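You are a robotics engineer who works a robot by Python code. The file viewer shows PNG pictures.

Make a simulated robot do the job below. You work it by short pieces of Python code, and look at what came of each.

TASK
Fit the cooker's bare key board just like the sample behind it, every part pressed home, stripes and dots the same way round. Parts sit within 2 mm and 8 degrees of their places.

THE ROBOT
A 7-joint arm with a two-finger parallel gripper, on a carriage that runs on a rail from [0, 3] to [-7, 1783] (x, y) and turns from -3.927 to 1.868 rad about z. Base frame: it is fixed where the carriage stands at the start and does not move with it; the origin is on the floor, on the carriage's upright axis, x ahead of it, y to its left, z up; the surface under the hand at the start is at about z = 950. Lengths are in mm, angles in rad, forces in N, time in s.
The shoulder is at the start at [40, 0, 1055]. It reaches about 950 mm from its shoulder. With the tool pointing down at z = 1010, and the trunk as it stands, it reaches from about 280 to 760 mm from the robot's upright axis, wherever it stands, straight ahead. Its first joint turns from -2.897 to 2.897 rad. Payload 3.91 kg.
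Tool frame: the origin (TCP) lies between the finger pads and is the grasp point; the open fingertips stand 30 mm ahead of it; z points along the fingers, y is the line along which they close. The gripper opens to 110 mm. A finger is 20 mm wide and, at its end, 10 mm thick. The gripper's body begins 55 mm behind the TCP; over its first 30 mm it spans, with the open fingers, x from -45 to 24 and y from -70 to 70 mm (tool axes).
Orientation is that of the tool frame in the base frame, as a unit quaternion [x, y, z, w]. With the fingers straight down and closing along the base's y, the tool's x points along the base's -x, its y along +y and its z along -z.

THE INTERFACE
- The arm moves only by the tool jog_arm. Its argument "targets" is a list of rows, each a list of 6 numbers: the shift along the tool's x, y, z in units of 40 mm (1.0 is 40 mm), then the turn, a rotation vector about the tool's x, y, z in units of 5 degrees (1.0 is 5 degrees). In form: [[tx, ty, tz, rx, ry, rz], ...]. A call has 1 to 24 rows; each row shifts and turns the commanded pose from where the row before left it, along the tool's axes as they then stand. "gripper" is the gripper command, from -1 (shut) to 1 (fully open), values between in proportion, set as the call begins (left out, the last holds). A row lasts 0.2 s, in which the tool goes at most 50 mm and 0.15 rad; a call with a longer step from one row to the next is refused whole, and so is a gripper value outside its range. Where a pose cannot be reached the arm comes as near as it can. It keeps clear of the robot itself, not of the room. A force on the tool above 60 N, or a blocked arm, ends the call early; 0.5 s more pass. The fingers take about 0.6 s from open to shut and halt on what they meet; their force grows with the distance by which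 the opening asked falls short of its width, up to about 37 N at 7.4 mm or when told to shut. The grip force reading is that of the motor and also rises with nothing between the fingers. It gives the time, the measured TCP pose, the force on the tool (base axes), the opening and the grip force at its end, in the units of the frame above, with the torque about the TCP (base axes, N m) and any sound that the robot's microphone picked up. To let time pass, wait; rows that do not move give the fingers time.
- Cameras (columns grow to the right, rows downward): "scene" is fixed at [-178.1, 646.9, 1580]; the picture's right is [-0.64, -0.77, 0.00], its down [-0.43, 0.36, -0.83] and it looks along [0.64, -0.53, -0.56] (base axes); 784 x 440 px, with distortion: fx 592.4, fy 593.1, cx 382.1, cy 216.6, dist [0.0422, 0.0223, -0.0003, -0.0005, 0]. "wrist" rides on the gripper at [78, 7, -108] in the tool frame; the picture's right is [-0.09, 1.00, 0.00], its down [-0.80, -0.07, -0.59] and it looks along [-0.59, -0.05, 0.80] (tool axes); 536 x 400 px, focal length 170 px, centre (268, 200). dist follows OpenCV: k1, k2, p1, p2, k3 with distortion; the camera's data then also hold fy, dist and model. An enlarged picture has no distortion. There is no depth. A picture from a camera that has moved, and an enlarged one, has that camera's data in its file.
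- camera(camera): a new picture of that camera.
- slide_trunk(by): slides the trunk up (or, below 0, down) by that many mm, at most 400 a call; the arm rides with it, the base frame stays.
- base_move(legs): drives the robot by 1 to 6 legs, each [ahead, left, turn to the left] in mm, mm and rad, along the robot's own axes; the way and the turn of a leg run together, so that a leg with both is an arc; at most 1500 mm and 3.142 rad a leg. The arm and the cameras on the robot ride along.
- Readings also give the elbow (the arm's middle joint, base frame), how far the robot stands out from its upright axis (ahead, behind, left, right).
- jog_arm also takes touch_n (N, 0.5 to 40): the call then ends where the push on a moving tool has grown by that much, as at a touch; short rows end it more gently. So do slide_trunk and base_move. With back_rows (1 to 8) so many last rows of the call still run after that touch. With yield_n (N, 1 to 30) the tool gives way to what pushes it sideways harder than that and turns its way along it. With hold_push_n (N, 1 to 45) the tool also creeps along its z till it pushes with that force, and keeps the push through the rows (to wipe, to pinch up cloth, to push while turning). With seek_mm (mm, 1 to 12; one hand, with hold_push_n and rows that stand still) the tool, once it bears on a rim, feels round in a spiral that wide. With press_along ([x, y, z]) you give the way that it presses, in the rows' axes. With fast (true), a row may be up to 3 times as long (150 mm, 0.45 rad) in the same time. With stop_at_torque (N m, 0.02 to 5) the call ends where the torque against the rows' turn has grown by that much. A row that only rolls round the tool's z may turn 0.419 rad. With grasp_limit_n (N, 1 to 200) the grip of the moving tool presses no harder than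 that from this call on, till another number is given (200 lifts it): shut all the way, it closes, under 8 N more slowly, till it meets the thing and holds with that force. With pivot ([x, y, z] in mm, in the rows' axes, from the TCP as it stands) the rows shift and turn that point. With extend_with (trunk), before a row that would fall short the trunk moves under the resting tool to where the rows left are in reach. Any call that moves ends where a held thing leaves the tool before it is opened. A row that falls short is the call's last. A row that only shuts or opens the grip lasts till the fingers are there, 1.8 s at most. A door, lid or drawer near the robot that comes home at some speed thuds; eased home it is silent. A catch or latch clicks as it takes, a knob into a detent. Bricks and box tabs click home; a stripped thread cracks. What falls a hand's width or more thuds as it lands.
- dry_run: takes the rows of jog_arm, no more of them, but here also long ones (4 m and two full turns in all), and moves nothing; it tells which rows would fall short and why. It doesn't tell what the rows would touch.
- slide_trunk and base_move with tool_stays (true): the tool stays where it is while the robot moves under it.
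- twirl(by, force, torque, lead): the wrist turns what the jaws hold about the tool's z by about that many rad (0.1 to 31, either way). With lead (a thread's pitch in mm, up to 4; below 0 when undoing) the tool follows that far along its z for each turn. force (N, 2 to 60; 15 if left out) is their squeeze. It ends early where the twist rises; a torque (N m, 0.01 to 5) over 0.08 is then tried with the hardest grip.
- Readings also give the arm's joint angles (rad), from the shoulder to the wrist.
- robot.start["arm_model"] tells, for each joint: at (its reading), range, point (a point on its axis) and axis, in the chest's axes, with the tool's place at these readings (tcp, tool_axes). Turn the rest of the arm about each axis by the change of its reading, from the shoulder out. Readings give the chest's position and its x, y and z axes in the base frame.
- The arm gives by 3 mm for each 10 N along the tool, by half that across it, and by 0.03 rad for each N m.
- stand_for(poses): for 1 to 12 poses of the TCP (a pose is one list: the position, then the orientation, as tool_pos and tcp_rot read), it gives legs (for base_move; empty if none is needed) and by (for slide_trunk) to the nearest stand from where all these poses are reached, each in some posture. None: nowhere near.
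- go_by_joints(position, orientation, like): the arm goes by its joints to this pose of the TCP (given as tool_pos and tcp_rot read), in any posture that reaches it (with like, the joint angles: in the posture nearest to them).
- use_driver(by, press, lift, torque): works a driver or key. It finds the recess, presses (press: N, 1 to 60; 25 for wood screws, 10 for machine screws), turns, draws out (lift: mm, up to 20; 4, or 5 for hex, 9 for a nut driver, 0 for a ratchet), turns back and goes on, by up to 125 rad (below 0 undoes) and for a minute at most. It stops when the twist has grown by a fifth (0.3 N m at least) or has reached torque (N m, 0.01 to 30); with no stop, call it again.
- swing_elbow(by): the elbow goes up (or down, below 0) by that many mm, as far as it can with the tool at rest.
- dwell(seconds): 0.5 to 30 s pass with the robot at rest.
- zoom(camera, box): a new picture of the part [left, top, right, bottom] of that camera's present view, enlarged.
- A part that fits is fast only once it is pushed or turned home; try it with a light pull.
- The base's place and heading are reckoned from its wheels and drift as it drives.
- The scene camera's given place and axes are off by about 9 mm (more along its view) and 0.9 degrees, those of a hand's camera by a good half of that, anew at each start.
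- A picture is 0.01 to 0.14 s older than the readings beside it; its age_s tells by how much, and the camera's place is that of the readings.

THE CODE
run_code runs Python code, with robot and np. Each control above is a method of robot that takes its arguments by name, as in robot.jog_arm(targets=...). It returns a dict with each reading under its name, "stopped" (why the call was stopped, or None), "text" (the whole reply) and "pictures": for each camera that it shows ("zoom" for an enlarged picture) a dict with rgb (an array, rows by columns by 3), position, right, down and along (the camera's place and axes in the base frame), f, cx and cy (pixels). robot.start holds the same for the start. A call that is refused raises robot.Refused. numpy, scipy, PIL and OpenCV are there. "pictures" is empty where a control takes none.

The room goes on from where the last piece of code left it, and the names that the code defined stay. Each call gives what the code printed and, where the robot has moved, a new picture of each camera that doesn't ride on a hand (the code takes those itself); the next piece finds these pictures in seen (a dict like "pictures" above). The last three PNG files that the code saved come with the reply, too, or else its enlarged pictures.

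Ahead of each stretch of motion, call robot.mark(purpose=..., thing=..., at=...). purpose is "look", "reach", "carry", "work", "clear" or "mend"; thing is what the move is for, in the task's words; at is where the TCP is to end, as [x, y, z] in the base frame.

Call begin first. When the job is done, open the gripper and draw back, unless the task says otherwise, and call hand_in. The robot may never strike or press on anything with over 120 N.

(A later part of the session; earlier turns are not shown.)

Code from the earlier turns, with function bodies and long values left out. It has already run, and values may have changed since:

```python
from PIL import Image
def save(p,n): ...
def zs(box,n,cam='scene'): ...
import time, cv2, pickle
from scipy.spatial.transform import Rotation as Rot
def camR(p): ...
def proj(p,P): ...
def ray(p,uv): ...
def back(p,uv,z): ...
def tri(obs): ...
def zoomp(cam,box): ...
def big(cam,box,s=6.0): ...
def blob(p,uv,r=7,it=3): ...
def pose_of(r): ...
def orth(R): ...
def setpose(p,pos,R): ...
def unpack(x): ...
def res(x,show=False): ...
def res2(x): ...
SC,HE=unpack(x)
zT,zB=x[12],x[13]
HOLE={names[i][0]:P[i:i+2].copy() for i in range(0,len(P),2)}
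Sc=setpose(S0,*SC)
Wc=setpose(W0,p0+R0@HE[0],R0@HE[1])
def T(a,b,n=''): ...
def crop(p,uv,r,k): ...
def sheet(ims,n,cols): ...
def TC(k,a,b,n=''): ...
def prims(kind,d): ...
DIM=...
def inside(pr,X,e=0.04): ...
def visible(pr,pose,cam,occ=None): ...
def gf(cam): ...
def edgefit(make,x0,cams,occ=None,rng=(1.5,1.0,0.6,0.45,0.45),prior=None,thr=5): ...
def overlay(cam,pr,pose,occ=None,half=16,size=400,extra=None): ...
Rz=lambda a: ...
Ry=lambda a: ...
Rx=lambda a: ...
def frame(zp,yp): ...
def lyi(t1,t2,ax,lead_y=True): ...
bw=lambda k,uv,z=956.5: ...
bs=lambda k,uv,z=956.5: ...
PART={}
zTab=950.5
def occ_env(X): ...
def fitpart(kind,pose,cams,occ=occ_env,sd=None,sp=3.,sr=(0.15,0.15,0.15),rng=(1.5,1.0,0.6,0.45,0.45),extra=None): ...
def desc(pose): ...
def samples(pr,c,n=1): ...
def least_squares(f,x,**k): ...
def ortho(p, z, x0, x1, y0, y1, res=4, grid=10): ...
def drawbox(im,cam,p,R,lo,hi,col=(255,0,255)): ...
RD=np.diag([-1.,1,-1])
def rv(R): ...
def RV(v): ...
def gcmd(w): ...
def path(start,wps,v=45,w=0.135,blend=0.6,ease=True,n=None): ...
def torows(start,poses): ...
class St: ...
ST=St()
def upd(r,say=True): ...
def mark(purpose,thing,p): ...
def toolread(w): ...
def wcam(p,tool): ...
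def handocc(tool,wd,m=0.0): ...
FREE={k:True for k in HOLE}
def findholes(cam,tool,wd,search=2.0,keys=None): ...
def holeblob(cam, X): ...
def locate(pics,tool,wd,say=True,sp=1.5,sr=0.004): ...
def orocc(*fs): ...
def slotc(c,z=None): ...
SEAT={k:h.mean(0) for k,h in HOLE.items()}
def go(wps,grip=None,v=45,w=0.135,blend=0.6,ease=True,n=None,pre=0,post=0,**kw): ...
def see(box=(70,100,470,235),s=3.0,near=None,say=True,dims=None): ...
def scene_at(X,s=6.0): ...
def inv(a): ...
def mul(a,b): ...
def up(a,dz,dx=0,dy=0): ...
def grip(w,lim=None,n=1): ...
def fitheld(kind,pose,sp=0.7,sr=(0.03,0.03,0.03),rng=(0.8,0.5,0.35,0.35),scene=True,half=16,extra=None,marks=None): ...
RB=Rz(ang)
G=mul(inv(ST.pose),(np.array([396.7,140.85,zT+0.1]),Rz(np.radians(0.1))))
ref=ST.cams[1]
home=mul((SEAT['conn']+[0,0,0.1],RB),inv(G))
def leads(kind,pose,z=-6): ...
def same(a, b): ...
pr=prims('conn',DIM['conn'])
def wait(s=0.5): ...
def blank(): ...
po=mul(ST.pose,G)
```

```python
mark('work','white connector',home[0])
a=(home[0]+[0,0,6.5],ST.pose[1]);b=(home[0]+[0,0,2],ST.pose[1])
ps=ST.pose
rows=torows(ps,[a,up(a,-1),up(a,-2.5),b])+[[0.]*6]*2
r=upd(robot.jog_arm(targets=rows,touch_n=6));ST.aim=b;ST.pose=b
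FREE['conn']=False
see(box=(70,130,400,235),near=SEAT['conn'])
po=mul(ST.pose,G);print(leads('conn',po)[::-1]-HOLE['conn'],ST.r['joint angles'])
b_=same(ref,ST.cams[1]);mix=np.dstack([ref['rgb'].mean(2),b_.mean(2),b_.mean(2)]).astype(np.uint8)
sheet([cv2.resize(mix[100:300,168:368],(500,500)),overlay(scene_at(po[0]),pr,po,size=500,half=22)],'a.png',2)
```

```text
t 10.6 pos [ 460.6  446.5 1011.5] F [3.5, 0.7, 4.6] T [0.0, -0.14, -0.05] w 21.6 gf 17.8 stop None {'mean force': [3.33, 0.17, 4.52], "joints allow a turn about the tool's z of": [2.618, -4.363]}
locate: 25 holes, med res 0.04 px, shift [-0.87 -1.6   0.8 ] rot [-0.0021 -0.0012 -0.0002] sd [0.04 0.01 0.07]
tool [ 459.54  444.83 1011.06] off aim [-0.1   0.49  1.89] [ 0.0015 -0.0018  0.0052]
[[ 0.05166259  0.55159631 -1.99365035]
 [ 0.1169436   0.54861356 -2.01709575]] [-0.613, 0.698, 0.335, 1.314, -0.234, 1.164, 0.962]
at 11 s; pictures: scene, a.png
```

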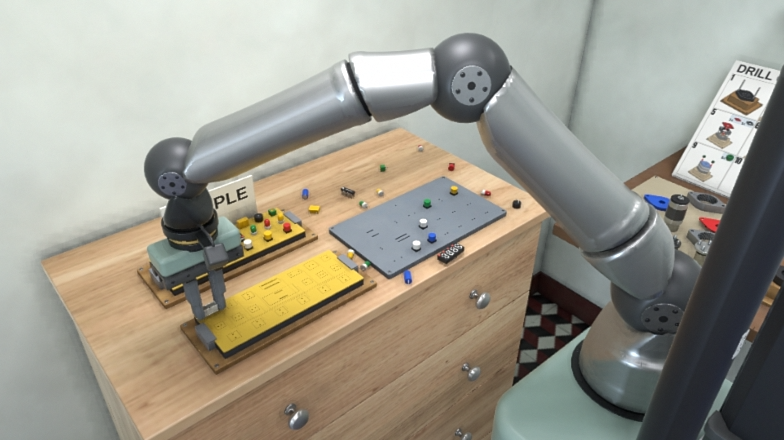

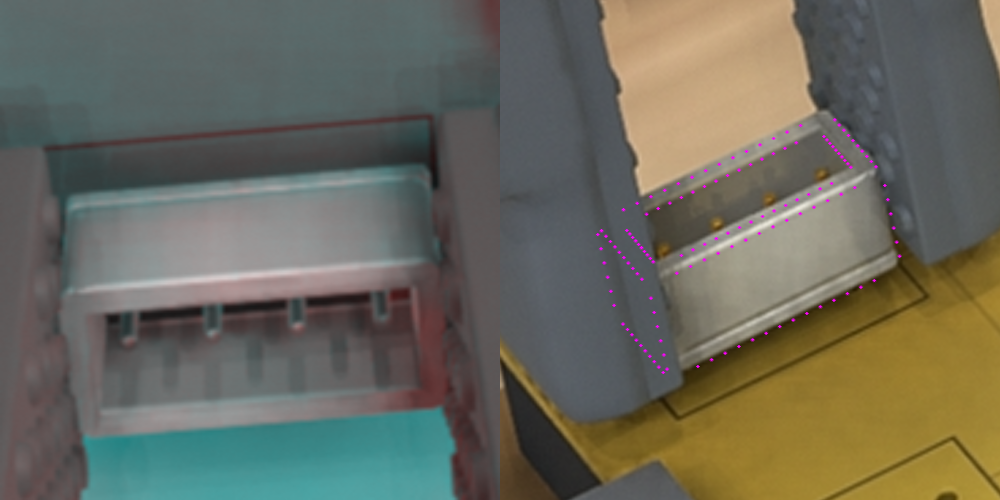

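```python
def rel(steps,post=0,**kw):
    R=ST.pose[1];rows=[[*(R.T@np.array(s,float)/40),0,0,0] for s in steps]+[[0.]*6]*post
    ps=ST.pose;r=upd(robot.jog_arm(targets=[[float(u) for u in q] for q in rows],**kw))
    if not r['stopped']: ST.pose=(ps[0]+np.sum(steps,0),R)
    ST.aim=ST.pose;return r
r=rel([(0.4,-0.2,-1),(0,0,-1.5),(0,0,-1.5),(0,0,-1)],post=2,touch_n=18);print(r['text'])
see(box=(70,130,400,235),near=SEAT['conn'])
po=mul(ST.pose,G);print(leads('conn',po)[::-1]-HOLE['conn'],ST.r['joint angles'])
b_=same(ref,ST.cams[1]);mix=np.dstack([ref['rgb'].mean(2),b_.mean(2),b_.mean(2)]).astype(np.uint8)
sheet([cv2.resize(mix[100:300,168:368],(500,500)),overlay(scene_at(po[0]),pr,po,size=500,half=22)],'a.png',2)
```

```text
t 12.0 pos [ 459.9  444.4 1006.3] F [0.0, -0.9, 7.7] T [-0.03, -0.05, -0.04] w 21.6 gf 18.0 stop None {'mean force': [0.14, -1.23, 7.2], "joints allow a turn about the tool's z of": [2.618, -4.363], 'heard': 'snap'}
clock: 12.0
tool_pos: [460.8, 446.4, 1005.9]
tcp_rot: [-0.004, 1.0, 0.0, 0.0]
ft_force: [0.0, -0.9, 7.7]
mean force: [0.14, -1.23, 7.2]
torque: [-0.03, -0.05, -0.04]
gripper_width: 21.6
finger_force: 18.0
joint angles: [-0.613, 0.705, 0.333, 1.312, -0.234, 1.161, 0.96]
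elbow: [256.2, 165.4, 1320.6]
joints allow a turn about the tool's z of: [2.618, -4.363]
trunk travel left (down, up): [-500.0, 90.0]
robot x, y, heading: [-0.7, -1.3, 0.001]
stands out: [514.0, 209.0, 1994.0, 209.0]
chest position: [0.9, -0.0, 1055.8]
chest axes: [[1.0, 0.0, 0.0003], [0.0, 1.0, 0.0004], [-0.0003, -0.0004, 1.0]]
heard: snap
locate: 21 holes, med res 0.04 px, shift [-0.73 -1.12  1.31] rot [-0.0002  0.0002 -0.0025] sd [0.05 0.01 0.08]
tool [ 459.71  445.05 1007.08] off aim [-0.22  0.42  1.02] [-0.0004  0.004   0.0002]
[[ 0.07159195  0.7561598  -5.97990145]
 [ 0.13967195  0.75318884 -5.99780495]] [-0.613, 0.705, 0.333, 1.312, -0.234, 1.161, 0.96]
at 12 s; pictures: scene, a.png
```

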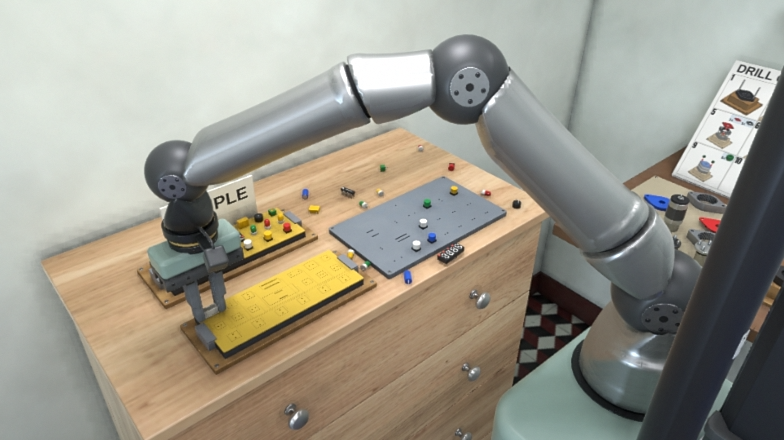

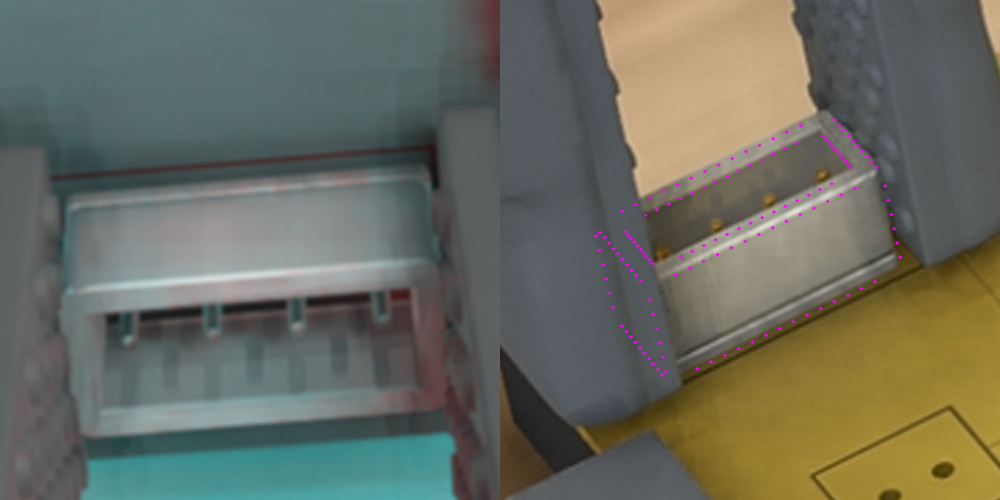

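```python
r=rel([(0,0,1.8),(0,0,1.6)],post=2)
see(box=(70,130,400,235));print(mul(ST.pose,G)[0]-SEAT['conn']);blank()
```

```text
t 12.9 pos [ 459.7  445.1 1007.1] F [2.7, 1.9, -0.8] T [0.05, -0.08, -0.09] w 21.6 gf 18.4 stop None {'mean force': [2.1, 1.28, -0.24], "joints allow a turn about the tool's z of": [2.618, -4.363]}
locate: 18 holes, med res 0.04 px, shift [-0.71 -1.14  1.29] rot [-0.0003  0.0004 -0.0024] sd [0.05 0.02 0.09]
tool [ 459.68  445.02 1007.09] off aim [-0.03 -0.03 -3.39] [ 0.0006 -0.0003  0.0002]
[0.07709664 0.74016921 0.02583348]
at 13 s; pictures: scene, z.png
```

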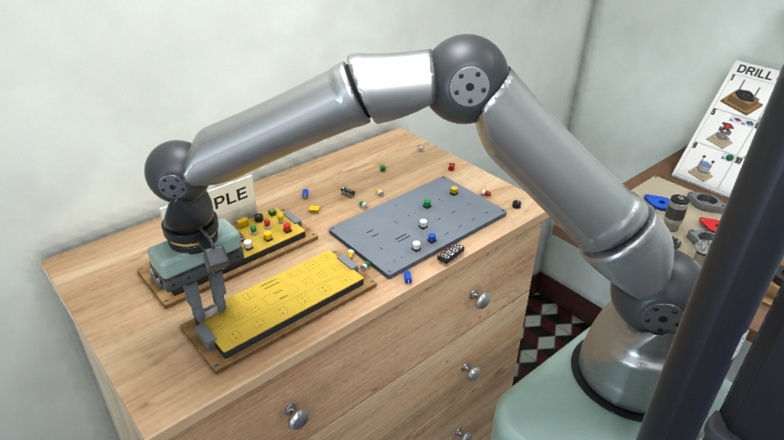

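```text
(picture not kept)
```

```python
r=rel([(0,0,1.3)],post=2)
see(box=(70,130,400,235));print(mul(ST.pose,G)[0]-SEAT['conn'])
# refit the IC, next in turn
DIM['ic']=[4.0,14.3,3.4,7.8]
a,b=back(Wc,(724,800),964.3),back(Wc,(738,857),964.3)
po=(np.array([620.3,78.4,956.45]),PART['ic'][1][1])
pr,po,d,e=fitpart('ic',po,[Sc,Wc],sd=0.5,sr=(.01,.01,.1),extra=lambda p:[(p[0][2]-956.45)/.03]);print(desc(po),d,e)
ims=[overlay(c,pr,po,half=20,size=500) for c in(Sc,Wc)]
ps=(SEAT['ic']+[164.72,.69,0],RB);pr2,po2,d2,e=fitpart('ic',ps,[Sc,Wc],sd=0.5,sp=.1,sr=(.003,.003,.003));print(desc(po2),d2,e)
ims+=[overlay(c,pr2,po2,half=20,size=500) for c in(Sc,Wc)]
sheet(ims,'a.png',4)
```

```text
t 13.6 pos [ 459.7  444.9 1007.1] F [2.7, 1.2, -1.8] T [0.08, -0.11, -0.08] w 21.6 gf 17.6 stop None {'mean force': [2.01, 1.46, -1.98], "joints allow a turn about the tool's z of": [2.618, -4.363]}
locate: 18 holes, med res 0.03 px, shift [-0.75 -1.17  1.33] rot [-0.0004  0.0003 -0.0024] sd [0.05 0.02 0.09]
tool [ 459.69  445.   1007.1 ] off aim [ 0.01 -0.02 -1.29] [-0.      0.0003  0.0001]
[0.07933985 0.71750877 0.0324909 ]
at [620.47  78.48 956.45] yaw -74.1 tilt [-0.1 -0.8] [ 4.30958715 14.8615892   3.62411852  7.71929898] (0.05679583207415653, [89, 92])
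at [627.44 345.34 974.34] yaw 0.1 tilt [-3.3  0.2] [ 4.0904877  14.83975872  5.07614866  7.65945306] (0.04577488467418483, [89, 74])
at 14 s; pictures: scene, a.png
```

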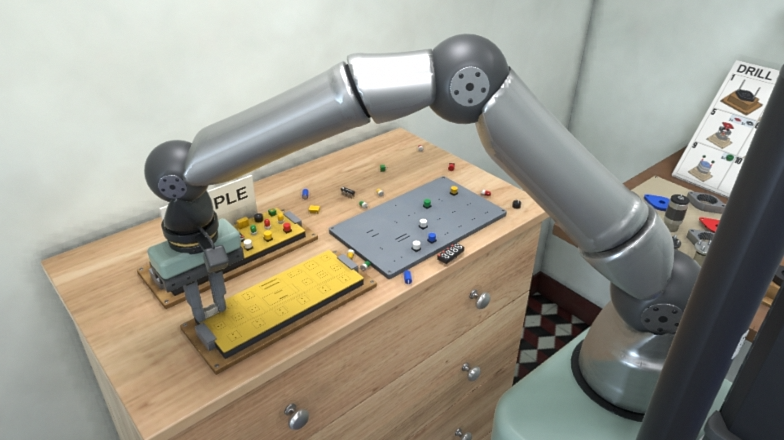

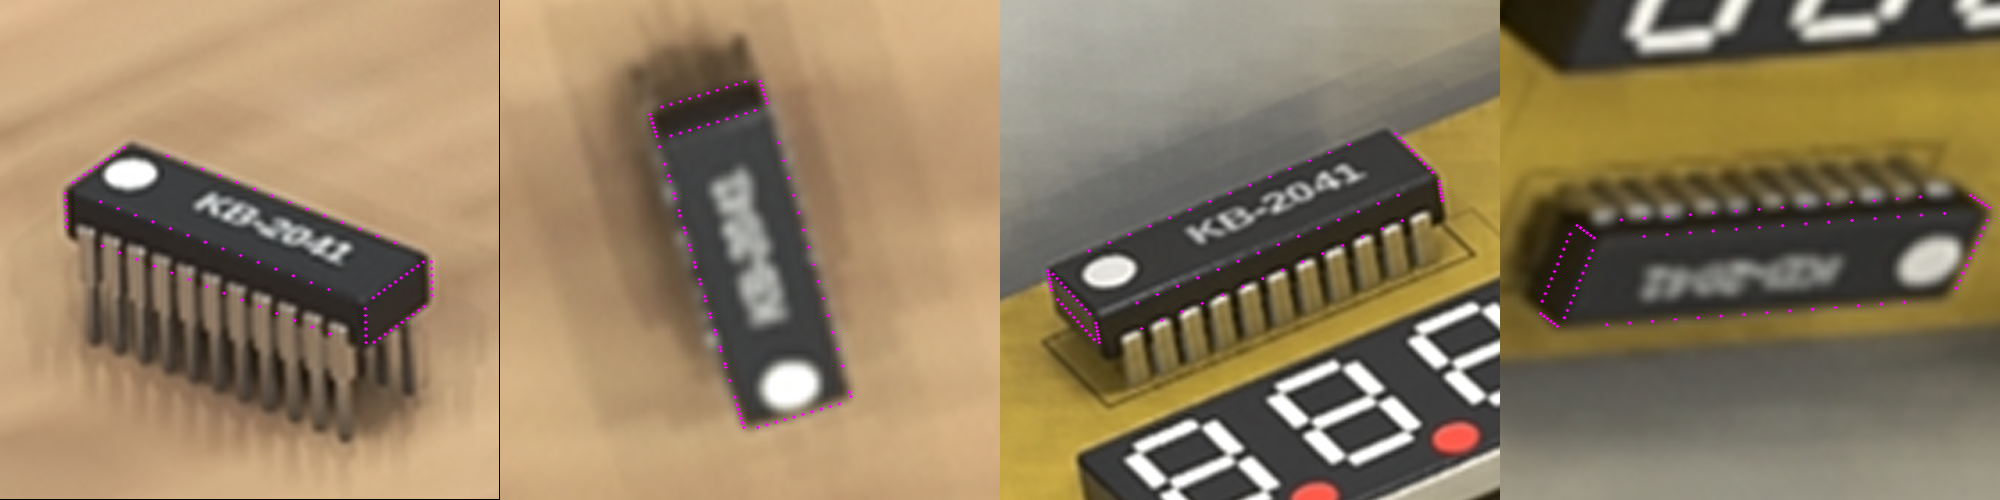

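```python
print('left clamp',back(Sc,[(388,1160),(444,1136),(519,1233),(465,1259)],976.9).round(1))
DIM['ic']=[4.3,14.86,3.55,7.72];PART['ic'][1]=(po[0],Rz(np.radians(-74.1)))
PART['conn'][1]=(SEAT['conn']+[0,0,.1],RB)
def boxpts(lo,hi,h):
    ax=[np.linspace(a,b,max(2,int(np.ceil((b-a)/h))+1)) for a,b in zip(lo,hi)];Gd=np.stack(np.meshgrid(*ax,indexing='ij'),-1)
    m=np.ones(Gd.shape[:3],bool);m[1:-1,1:-1,1:-1]=False;return Gd[m]
def handpts(wd):
    out={}
    f=np.vstack([boxpts((-10,wd/2,9),(10,wd/2+10.5,30),1.25),boxpts((-10,wd/2,-55),(10,wd/2+16,9),2.5)]);out['finger']=np.vstack([f,f*[1,-1,1]])
    out['body']=np.vstack([boxpts((-24,-56,-103),(24,56,-55),4),boxpts((-45,-25,-105),(-20,25,-72),4)])
    out['cam']=boxpts((-15,-15,-34),(15,15,0),4)@HE[1].T+HE[0]
    a=np.linspace(0,2*np.pi,40);out['wrist']=np.vstack([np.c_[r*np.cos(a),r*np.sin(a),np.full(40,z)] for z,r in[(-110,40),(-125,42),(-150,40),(-175,45),(-190,50),(-205,52),(-225,48),(-245,32)]])
    return out
def sdbox(X,lo,hi):
    lo=np.array(lo,float);hi=np.array(hi,float);q=abs(X-(lo+hi)/2)-(hi-lo)/2;return np.linalg.norm(np.maximum(q,0),axis=-1)+np.minimum(q.max(-1),0)
def sdcyl(X,r,z0,z1):
    q=np.stack([np.hypot(X[:,0],X[:,1])-r,abs(X[:,2]-(z0+z1)/2)-(z1-z0)/2],-1);return np.linalg.norm(np.maximum(q,0),axis=-1)+np.minimum(q.max(-1),0)
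ENV={'table':((337,-204,0),(790,580,zTab)),'tray':((374,-110,940),(545,180,zT)),'holder':((373,205.5,940),(484,484,zT+.2)),'board':((381.5,224.8,940),(475.7,464.2,zB)),
'clampR':((409,214.5,940),(449,228.5,977)),'clampL':((408,460.5,940),(448.5,474.5,977)),'sholder':((537.5,206,940),(649,485,zT+.2)),'sboard':((546,225,940),(641,465,zB)),'sclamp':((573.5,215,940),(614,229,977)),
'sign':((641,262,940),(646,428,1056)),'wall':((795,-600,0),(900,1500,2500)),'knobs':((295,-120,830),(340,480,895))}
KIND={'conn':'conn','cap1':'cap','cap2':'cap','film':'film','buz':'buz','trim':'trim','ic':'ic','disp':'disp',**{'L%d'%i:'led' for i in range(1,7)},**{'B%d'%i:'btn' for i in range(1,7)}}
def sdpart(X,kind,pose):
    Q=(X-pose[0])@pose[1];ds=[]
    for q in prims(kind,DIM[kind]):
        if q[0] in('cyl','lead'): ds.append(sdcyl(Q-[*q[1],0],q[2],q[3] if q[2]>1 else -6.3,q[4]+(0.6 if kind=='cap' and q[2]>1 else 0)))
        elif q[0]=='dome': ds.append(np.linalg.norm(Q-[0,0,q[3]],axis=1)-q[2])
        elif q[0]=='box': ds.append(sdbox(Q,(-q[1],-q[2],-6 if kind in('ic','disp') else q[3]),(q[1],q[2],q[4]+0.8*(kind in('conn','trim')))))
    return np.min(ds,0)
def clear(poses,wd,skip=(),held=None,n=4,say=True):
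    H=handpts(wd);res={}
    if held is not None:
        kind,Gh=held;pr=prims(kind,DIM[kind]);pts=samples(pr,np.array([300,200,100.]))[0]
        pts=np.vstack([pts]+[[*q[1],-6.3] for q in pr if q[0]=='lead']+([[[a*DIM[kind][0],b*13,-6.2] for a in(-1,1) for b in(-1,1)]] if kind in('ic','disp') else []));H['held']=pts@Gh[1].T+Gh[0]
    obs=[(k,v[0],v[1]) for k,v in PART.items() if k not in skip]+[('s_'+k,kd,(SEAT[k]+[164.72,.69,0],RB)) for k,kd in KIND.items()]
    for i,(p,R) in enumerate(poses):
        for hn,pts in H.items():
            X=pts@R.T+p;lo,hi=X.min(0),X.max(0)
            if lo[2]>1075 and hi[0]<770: continue
            for k,(a,b) in ENV.items():
                if k in skip or (np.array(a)>hi+25).any() or (np.array(b)<lo-25).any(): continue
                d=sdbox(X,a,b).min()
                if d<res.get((hn,k),(99,))[0]: res[(hn,k)]=(d,i)
            for k,kd,ps in obs:
                if (ps[0]>hi+45).any() or (ps[0]<lo-45).any(): continue
                d=sdpart(X,kd,ps).min()
                if d<res.get((hn,k),(99,))[0]: res[(hn,k)]=(d,i)
    o=sorted(res.items(),key=lambda kv:kv[1][0])[:n]
    if say: print('clear:',', '.join('%s-%s %.1f@%d'%(a,b,d,i) for (a,b),(d,i) in o))
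    return o[0][1][0] if o else 99
def dense(wps,start=None,**k):
    st=start or ST.pose;P_=path(st,wps,**k);out=[];a=st
    for b in P_:
        dv=rv(a[1].T@b[1]);out+=[(a[0]+(b[0]-a[0])*t,a[1]@RV(dv*t)) for t in(.34,.67,1)];a=b
    return out
def dry(wps,**k):
    P_=path(ST.pose,wps,**k);rows=torows(ST.pose,P_ if len(P_)<=24 else wps);r=robot.dry_run(targets=rows);print('dry:',len(P_),'rows;',r['text'].replace('\n',' | ')[:600]);return r
def top(pose,h,yaw=0.): # tool straight down on an upright part, fingertips h above its seat
    R=pose[1];y=np.arctan2(-R[0,1],R[1,1]);return (pose[0]+[0,0,h+30],Rz(y+yaw)@RD)
gp=top(PART['ic'][1],2.3)
s0=ST.pose;wps=[up(s0,25),(np.array([500,330,1075.]),Rz(-0.4)@RD),up(gp,50,-12,25),up(gp,16,-1,4)]
clear(dense(wps),40,skip=('conn',));dry(wps);clear([gp],40)
```

```text
left clamp [[447.8 474.2 976.9]
 [446.8 460.6 976.9]
 [407.1 461.2 976.9]
 [407.5 474.3 976.9]]
clear: finger-clampL 6.6@0, finger-board 9.0@0, finger-ic 11.7@38, finger-grnA 18.6@38
dry: 13 rows; every row is in reach
clear: finger-ic 5.1@0, finger-table 8.3@0, finger-grnA 8.7@0, finger-yelA 29.6@0
at 14 s; pictures: scene
```

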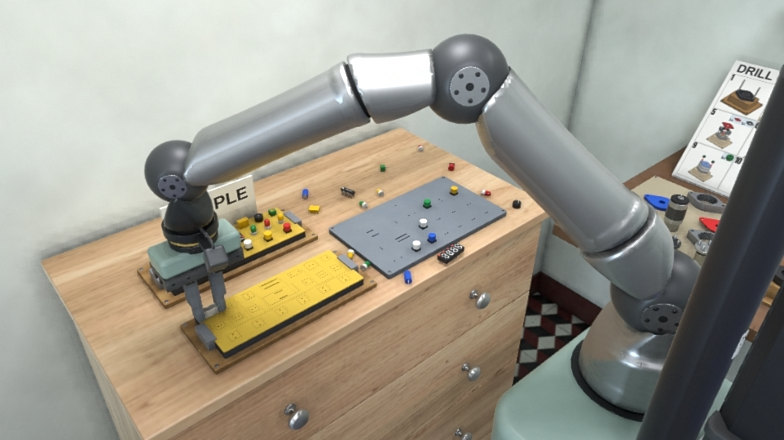

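```python
mark('clear','white connector',up(s0,25)[0])
grip(40)
mark('reach','chip KB-2041',gp[0])
go(wps,post=1)
see(box=(0,60,536,235),near=PART['ic'][1][0]+[0,0,5])
po=fitheld('ic',PART['ic'][1],sr=(.01,.01,.03),half=22);ims=ST.ims
sc=scene_at(SEAT['conn']);pr,pc,d,e=fitpart('conn',up(PART['conn'][1],0.65),[sc],sr=(.003,.003,.03),rng=(.6,.4,.4),extra=lambda p:[(p[0][2]-zB-.75)/.02]);print(desc(pc),pc[0]-SEAT['conn'])
sheet(ims+[overlay(sc,pr,pc)],'a.png',3);save(ST.cams[0],'b.png')
```

```text
t 14.2 pos [ 458.7  444.  1010.4] F [0.5, -0.9, 0.2] T [0.04, 0.01, -0.01] w 39.7 gf 0.0 stop None {'mean force': [0.68, 0.74, -0.79], "joints allow a turn about the tool's z of": [2.618, -4.363]}
t 17.2 pos [ 615.1   79.1 1006.6] F [-0.6, 0.1, -0.1] T [-0.01, -0.02, 0.02] w 39.7 gf 0.1 stop None {"joints allow a turn about the tool's z of": [2.269, -5.061]}
locate: 16 holes, med res 0.02 px, shift [-1.37  0.85  1.88] rot [ 0.0006  0.004  -0.0014] sd [0.06 0.09 0.15]
tool [ 617.28   81.22 1006.12] off aim [-2.2  -1.26  1.37] [-0.003   0.0002  0.0007]
ic at [620.47  78.48 956.45] yaw -74.1 tilt [0. 0.] moved [0. 0. 0.] [0. 0. 0.] 0.0 [0, 0]
at [460.01 445.14 975.09] yaw 0.3 tilt [-0.4 -0.2] [0.06615879 0.68843849 0.74991347]
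at 17 s; pictures: scene, a.png, b.png
```

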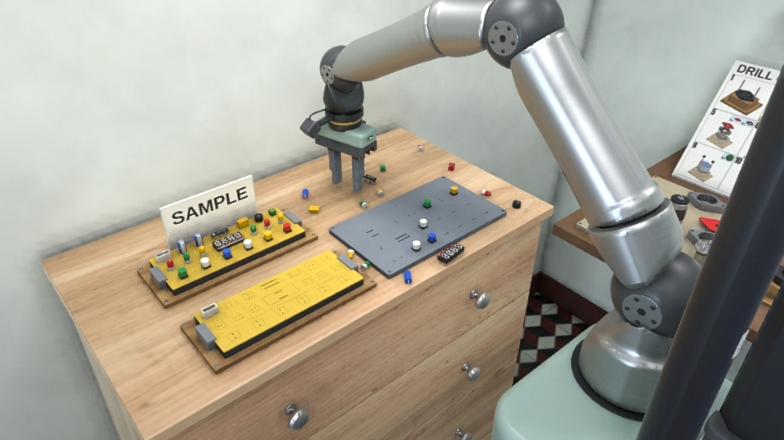

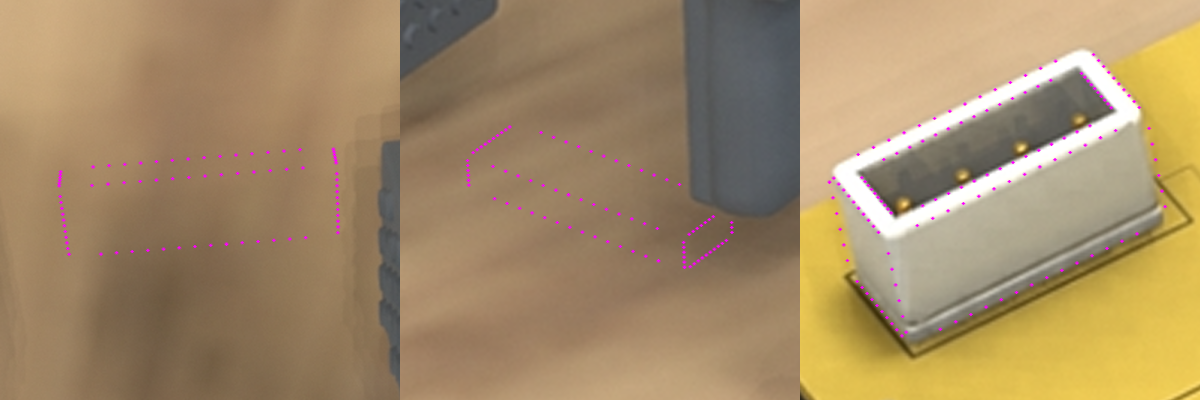

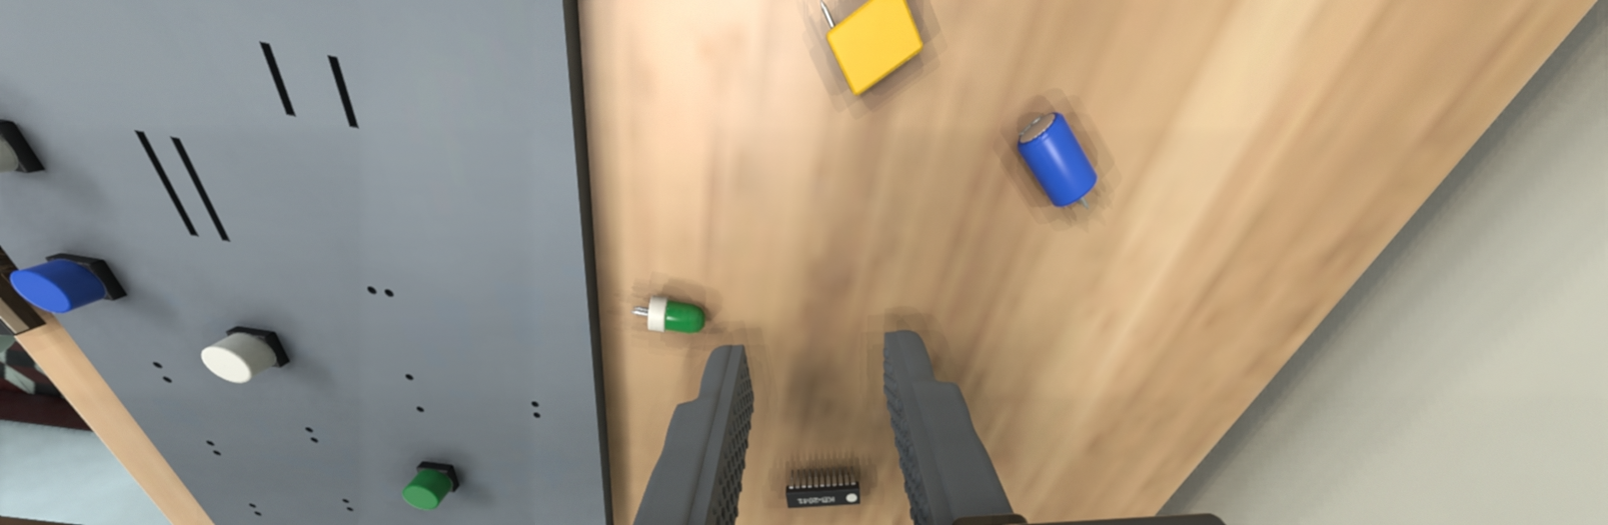

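```python
S1=setpose(big('scene',[130,135,530,380]),*SC)
a=Sc['rgb'].astype(float);b=same(Sc,S1).astype(float);b*=np.median(a)/np.median(b)
d=np.clip(abs(cv2.GaussianBlur(a-b,(0,0),1.5)).max(2)*3,0,255).astype(np.uint8)
Image.fromarray(cv2.resize(np.vstack([np.dstack([d]*3)[:1000],b.clip(0,255).astype(np.uint8)[:1000]]),None,fx=.6,fy=.6,interpolation=cv2.INTER_AREA)).save('a.png')
print(back(ST.cams[0],[(852,497),(788,497),(859,497)],964.2))
print(ST.log[-1])
```

```text
[[644.69449463  17.09398291 964.2       ]
 [619.41073396  12.26777093 964.2       ]
 [647.45534736  17.62097969 964.2       ]]
{'stopped': None, 'text': "clock: 17.2\ntool_pos: [616.2, 80.4, 1005.4]\ntcp_rot: [0.603, 0.798, -0.002, 0.001]\nft_force: [-0.6, 0.1, -0.1]\ntorque: [-0.01, -0.02, 0.02]\ngripper_width: 39.7\nfinger_force: 0.1\njoint angles: [-0.141, 0.607, -0.002, 1.45, -0.003, 1.086, 1.435]\nelbow: [285.7, 34.2, 1346.2]\njoints allow a turn about the tool's z of: [2.269, -5.061]\ntrunk travel left (down, up): [-500.0, 90.0]\nrobot x, y, heading: [-0.7, -1.3, 0.001]\nstands out: [678.0, 209.0, 1994.0, 209.0]\nchest position: [1.2, 0.2, 1056.0]\nchest axes: [[1.0, 0.0, -0.0001], [0.0, 1.0, 0.0001], [0.0001, -0.0001, 1.0]]", 'clock': 17.2, 'tool_pos': [616.2, 80.4, 1005.4], 'tcp_rot': [0.603, 0.798, -0.002, 0.001], 'ft_force': [-0.6, 0.1, -0.1], 'torque': [-0.01, -0.02, 0.02], 'gripper_width': 39.7, 'finger_force': 0.1, 'joint angles': [-0.141, 0.607, -0.002, 1.45, -0.003, 1.086, 1.435], 'elbow': [285.7, 34.2, 1346.2], "joints allow a turn about the tool's z of": [2.269, -5.061], 'trunk travel left (down, up)': [-500.0, 90.0], 'robot x, y, heading': [-0.7, -1.3, 0.001], 'stands out': [678.0, 209.0, 1994.0, 209.0], 'chest position': [1.2, 0.2, 1056.0], 'chest axes': [[1.0, 0.0, -0.0001], [0.0, 1.0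, 0.0001], [0.0001, -0.0001, 1.0]]}
at 17 s; pictures: a.png
```

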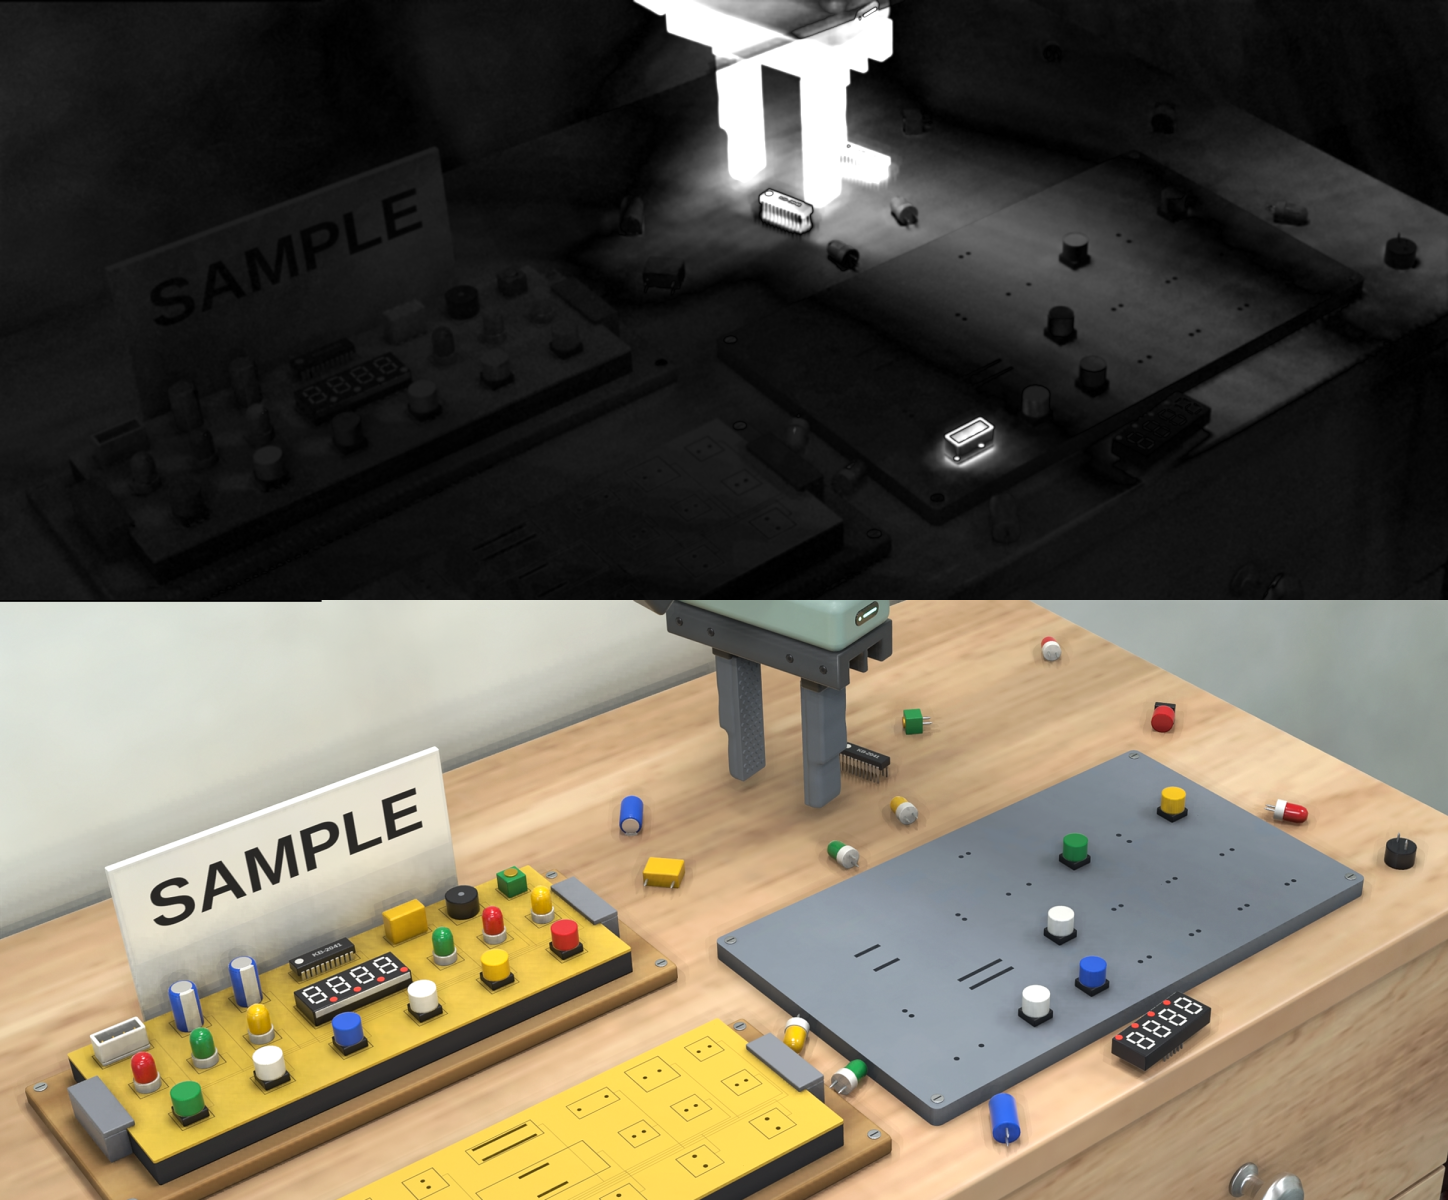

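```python
def addholes(name,c,d,cam):
    cam['g']=cam['rgb'].astype(np.float32).mean(2);out=[]
    for s_ in(1,-1):
        o=holeblob(cam,np.array([c[0]+s_*d[0],c[1]+s_*d[1],zT]));out.append(back(cam,o[0],zT))
    HOLE[name]=np.array(out);FREE[name]=True;print(name,HOLE[name].round(2))
addholes('tconn',(396.7,140.85),(0,7.5),S1)
oc=orocc(occ_env,handocc(ST.pose,40,1))
cz=wcam(big('wrist',[230,180,319,246],6),ST.pose)
pr,po,d,e=fitpart('ic',(np.array([633.3,14.9,956.45]),Rz(np.radians(-79.2))),[S1,cz],oc,sr=(.01,.01,.1),extra=lambda p:[(p[0][2]-956.45)/.03]);print(desc(po),e)
sheet([overlay(c,pr,po,oc,half=22) for c in(S1,cz)],'a.png',2);PART['ic'][1]=po
gp=top(po,2.3);wps=[up(gp,17,-3,14),up(gp,10,-0.5,2)]
if clear(dense(wps),40)>2.5:
    mark('reach','chip KB-2041',gp[0]);go(wps,v=35,post=1)
    see(box=(0,60,360,235),near=po[0]+[0,0,5])
    po=fitheld('ic',po,sr=(.01,.01,.03),half=22);sheet(ST.ims,'b.png',2)
```

```text
tconn [[396.59 148.34 960.41]
 [396.68 133.33 960.41]]
at [633.37  13.04 955.66] yaw -77.2 tilt [2.9 1.1] (0.07167922854153796, [67, 74])
clear: finger-ic 6.8@8, finger-yelA 13.7@7, finger-table 17.5@8, finger-grnA 19.0@0
t 18.4 pos [635.8  19.5 997.8] F [-0.4, 0.5, 0.0] T [-0.02, 0.02, 0.0] w 39.7 gf 0.0 stop None {"joints allow a turn about the tool's z of": [2.269, -4.887]}
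locate: 20 holes, med res 0.03 px, shift [-1.21  3.12  0.64] rot [-0.0011  0.0014  0.    ] sd [0.04 0.04 0.11]
tool [633.5   18.26 997.52] off aim [ 0.63  3.22 -0.44] [0.0023 0.0059 0.0004]
ic at [633.35  13.09 955.58] yaw -77.2 tilt [2.8 1.1] moved [-0.02  0.05 -0.08] [-0. -0. -0.] 0.002 [0, 1]
at 18 s; pictures: scene, a.png, b.png
```

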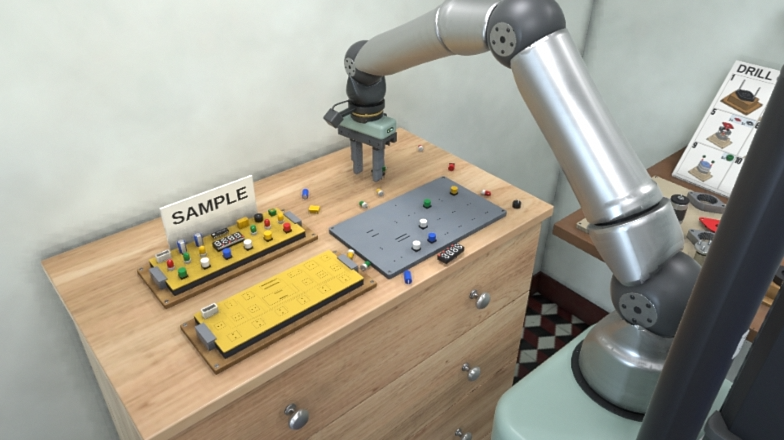

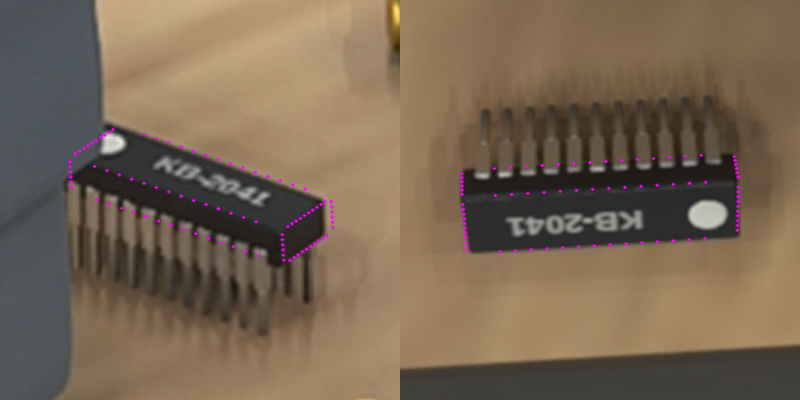

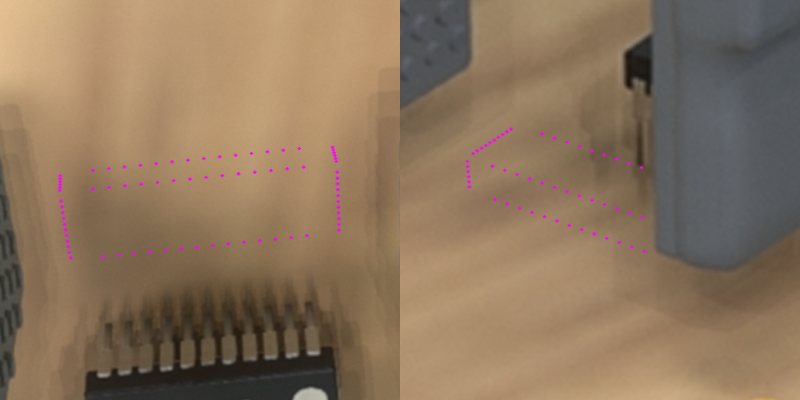

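```python
c1=wcam(big('wrist',[228,165,317,232],6),ST.pose)
wait(1.0)
see(box=(0,60,360,235));c2=wcam(big('wrist',[228,165,317,232],6),ST.pose)
sc=scene_at(np.array([638,-12,960.]))
sheet([c1['rgb'],c2['rgb'],sc['rgb']],'a.png',2)
```

```text
t 19.4 pos [633.5  18.4 997.6] F [-0.4, -0.5, 0.7] T [0.01, -0.03, 0.03] w 39.7 gf 0.0 stop None {'mean force': [-0.21, -0.2, 0.51]}
locate: 20 holes, med res 0.04 px, shift [-1.43  2.79  0.33] rot [-0.001   0.0012  0.0002] sd [0.04 0.04 0.11]
tool [633.26  18.02 997.39] off aim [ 0.39  2.98 -0.57] [0.0014 0.0051 0.0007]
at 19 s; pictures: scene, a.png
```

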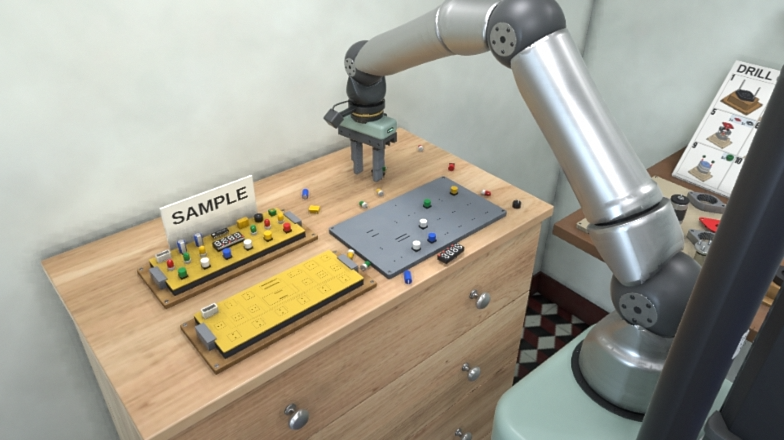

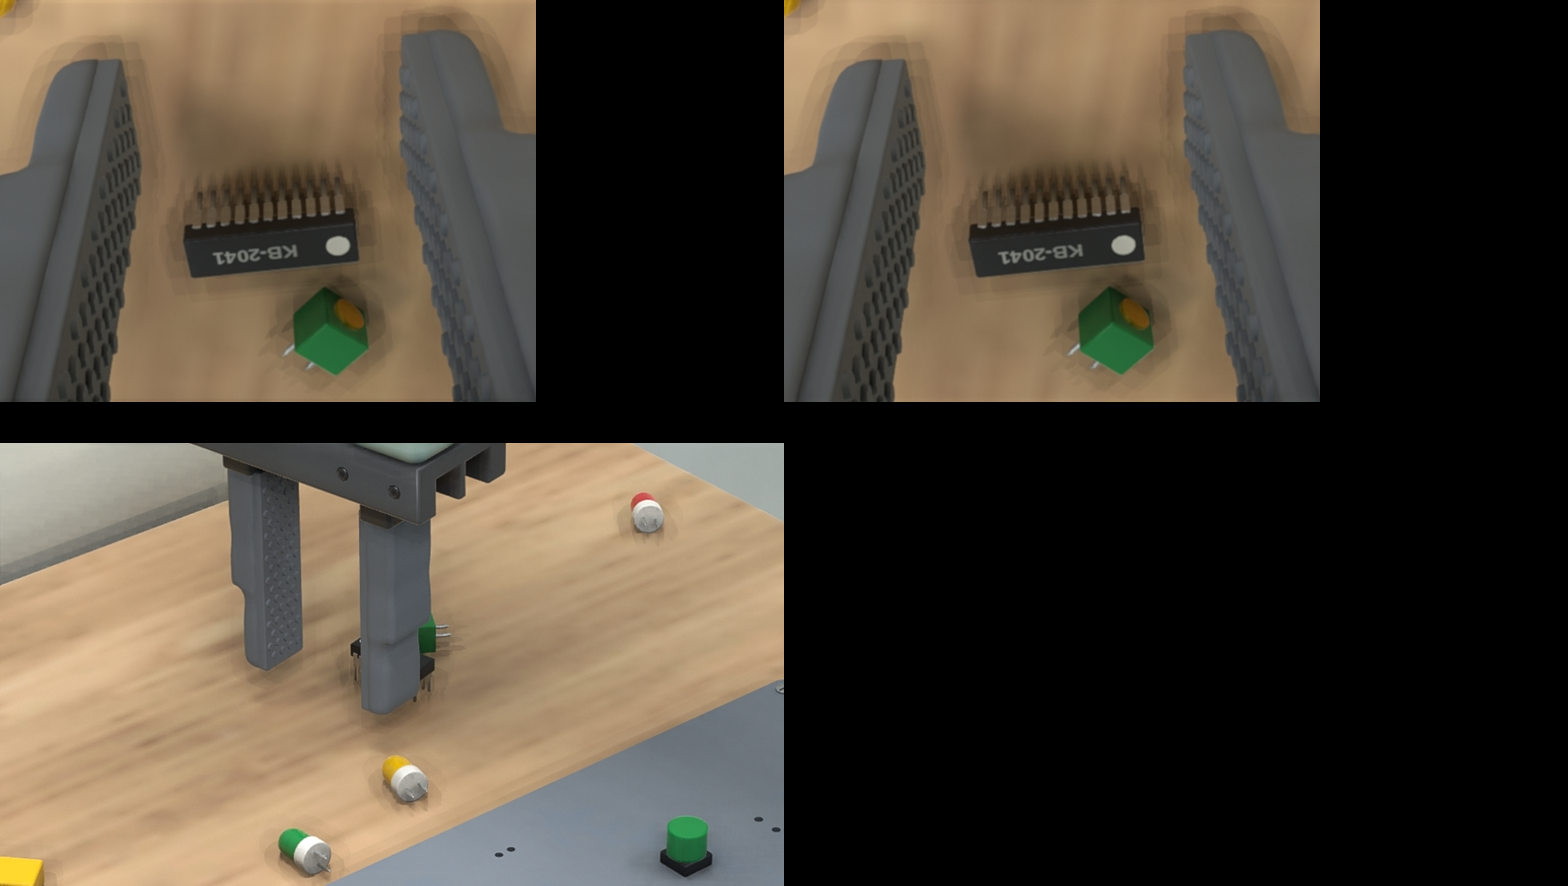

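```python
def fitpart(kind,pose,cams,occ=occ_env,sd=None,sp=3.,sr=(0.15,0.15,0.15),rng=(1.5,1.0,0.6,0.45,0.45),extra=None):
    d0=np.array(DIM[kind],float);t0,R0_=pose;n=len(d0) if sd else 0
    mk=lambda x:(prims(kind,x[6:] if sd else d0),(t0+x[:3],R0_@Rot.from_rotvec(x[3:6]).as_matrix()))
    def pri(x):
        r=[x[:3]/np.array(sp),x[3:6]/np.array(sr)]
        if sd: r.append((x[6:]-d0)/sd)
        if extra: r.append(np.ravel(extra(mk(x)[1])))
        return np.repeat(np.concatenate(r)/10,100)
    x,e=edgefit(mk,np.r_[np.zeros(6),d0[:n]],cams,occ,rng=rng,prior=pri)
    return mk(x)[0],mk(x)[1],x[6:],e
cs=back(c2,[(971-784,242),(1141-784,226),(1144-784,262),(976-784,277)],964.17);print(cs.round(1))
dv=cs[1]+cs[2]-cs[0]-cs[3]
pr,po,d,e=fitpart('ic',(np.r_[cs.mean(0)[:2],956.45],frame([0,0,1],dv)),[c2,sc],orocc(occ_env,handocc(ST.pose,40,1)),sp=(2,2,.01),sr=(1e-3,1e-3,.1),rng=(.8,.5,.4));print(desc(po),e)
PART['ic'][1]=po;ims=[overlay(c2,pr,po,half=22)]
gp=top(po,2.3);wps=[up(gp,8,-1,5),up(gp,4),gp]
if clear(dense(wps),40)>2.5:
    mark('reach','chip KB-2041',gp[0]);go(wps,v=15,post=2)
    see(box=(0,60,360,235),near=po[0]+[0,0,5])
    po=fitheld('ic',po,sp=(2,2,.01),sr=(1e-3,1e-3,.03),half=22);sheet(ims+ST.ims,'a.png',3);print(mul(inv(ST.pose),po)[0])
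```

```text
[[623.9 -13.1 964.2]
 [652.1  -5.7 964.2]
 [654.2 -13.4 964.2]
 [625.5 -20.8 964.2]]
at [638.82 -12.86 956.45] yaw -74.5 tilt [ 0. -0.] (0.0015702271166377062, [77, 37])
clear: finger-ic 4.5@4, finger-table 8.2@8, finger-yelA 14.7@0, finger-trim 15.2@8
t 20.6 pos [639.5 -14.5 987.9] F [0.1, 0.1, -0.3] T [-0.01, 0.02, -0.02] w 39.7 gf 0.0 stop None {'mean force': [-0.19, -0.03, -0.11], "joints allow a turn about the tool's z of": [2.269, -4.887]}
locate: 12 holes, med res 0.04 px, shift [-0.97  1.09  0.51] rot [-0.0008  0.001  -0.0013] sd [0.06 0.04 0.16]
tool [639.96 -14.05 989.16] off aim [ 1.14 -1.19  0.41] [ 0.003  -0.0022  0.0016]
ic at [638.89 -12.96 956.44] yaw -75.0 tilt [ 0. -0.] moved [ 0.07 -0.1  -0.  ] [-0.   0.  -0.4] 0.003 [76, 53]
[ 1.25438878 -0.82862695 32.71746198]
at 21 s; pictures: scene, a.png
```

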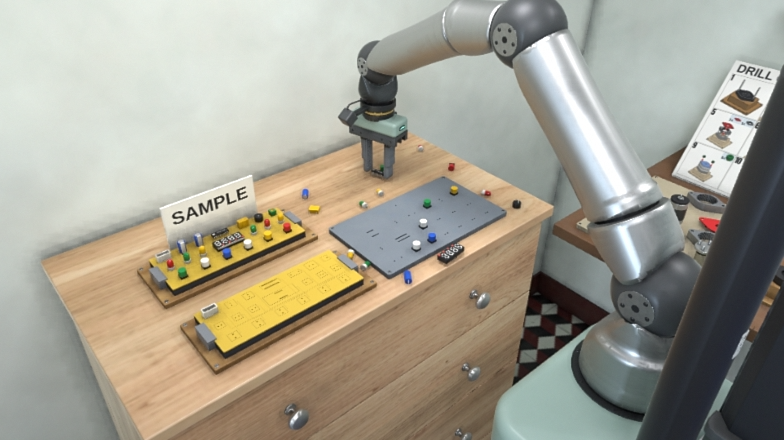

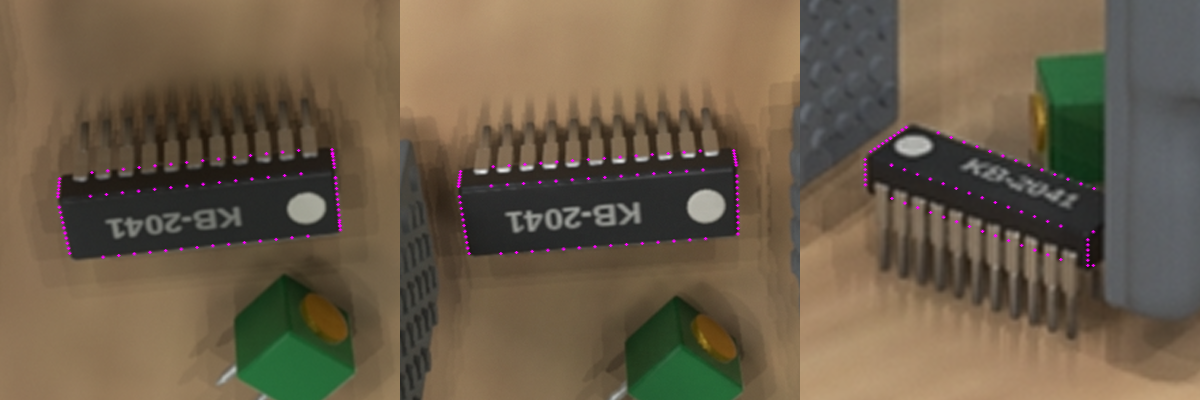

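```python
def leads(kind,pose,z=-6):
    if kind=='ic': L=np.array([[a*4.18,b*2.54,z] for a in(-1,1) for b in range(-5,6)])
    elif kind=='disp': L=np.array([[a*7.5,b*2.54,z] for a in(-1,1) for b in np.arange(-2.5,3)])
    else: L=np.array([[*q[1],z] for q in prims(kind,DIM[kind]) if q[0]=='lead'])
    return L@pose[1].T+pose[0]
_ef=edgefit
grip(0,20)
see(box=(0,60,360,235),near=po[0]+[0,0,5])
po=fitheld('ic',po,sp=(2,2,.05),sr=(.01,.02,.03),half=22,marks=leads('ic',po));ims=ST.ims;G=mul(inv(ST.pose),po);print(G[0],rv(G[1]@RD))
home=mul((SEAT['ic']+[0,0,.05],RB),inv(G));s0=ST.pose
wps=[up(s0,20),(s0[0]+[-30,50,52],Rz(0.2)@s0[1]),up(home,35,5,-50),up(home,13,0,-5)]
sheet(ims,'a.png',2)
if clear(dense(wps),30,skip=('ic',),held=('ic',G))>1.5:
    mark('carry','chip KB-2041',home[0]);go(wps,post=2)
    see(near=mul(ST.pose,G)[0]);po=mul(ST.pose,G)
    po=fitheld('ic',po,sp=.3,sr=(.01,.02,.01),half=22,marks=leads('ic',po));sheet(ims+ST.ims,'a.png',4);print(po[0]-SEAT['ic'])
```

```text
t 21.5 pos [640.  -14.  989.2] F [0.6, -1.0, 0.0] T [-0.01, 0.02, -0.01] w 29.0 gf 17.7 stop None {'mean force': [0.17, 0.05, 0.0], "joints allow a turn about the tool's z of": [2.269, -4.887]}
locate: 12 holes, med res 0.04 px, shift [-1.06  1.16  0.51] rot [-0.0011  0.0009 -0.0013] sd [0.06 0.04 0.17]
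tool [639.87 -13.98 989.27] off aim [ 1.04 -1.12  0.52] [ 0.0026 -0.0024  0.0014]
ic at [638.43 -12.75 956.47] yaw -74.2 tilt [ 0.4 -3.6] moved [-0.47  0.22  0.03] [3.6 0.3 0.8] 0.006 [43, 28]
[ 1.51139442 -1.15062296 32.79692689] [-0.00766984  0.05972557 -0.00399241]
clear: held-table 5.5@0, held-board 6.8@38, finger-trim 14.3@0, finger-table 14.8@0
t 24.8 pos [ 459.8  339.9 1020.5] F [0.4, -0.6, 0.4] T [0.02, -0.04, 0.01] w 29.0 gf 17.1 stop None {'mean force': [-0.24, 0.35, -0.08], "joints allow a turn about the tool's z of": [3.142, -4.538]}
locate: 27 holes, med res 0.05 px, shift [ 0.02 -1.34  1.11] rot [-0.0018 -0.0025 -0.0008] sd [0.04 0.02 0.03]
tool [ 461.17  339.03 1019.06] off aim [-0.71 -2.04 -1.15] [-0.0003  0.0024 -0.0007]
ic at [461.2  337.3  986.57] yaw 0.2 tilt [1.4 0.2] moved [-0.34 -0.33  0.33] [-0.2  1.2 -0. ] 0.011 [49, 26]
[-1.13246556 -7.37864246 12.22919841]
at 25 s; pictures: scene, a.png
```

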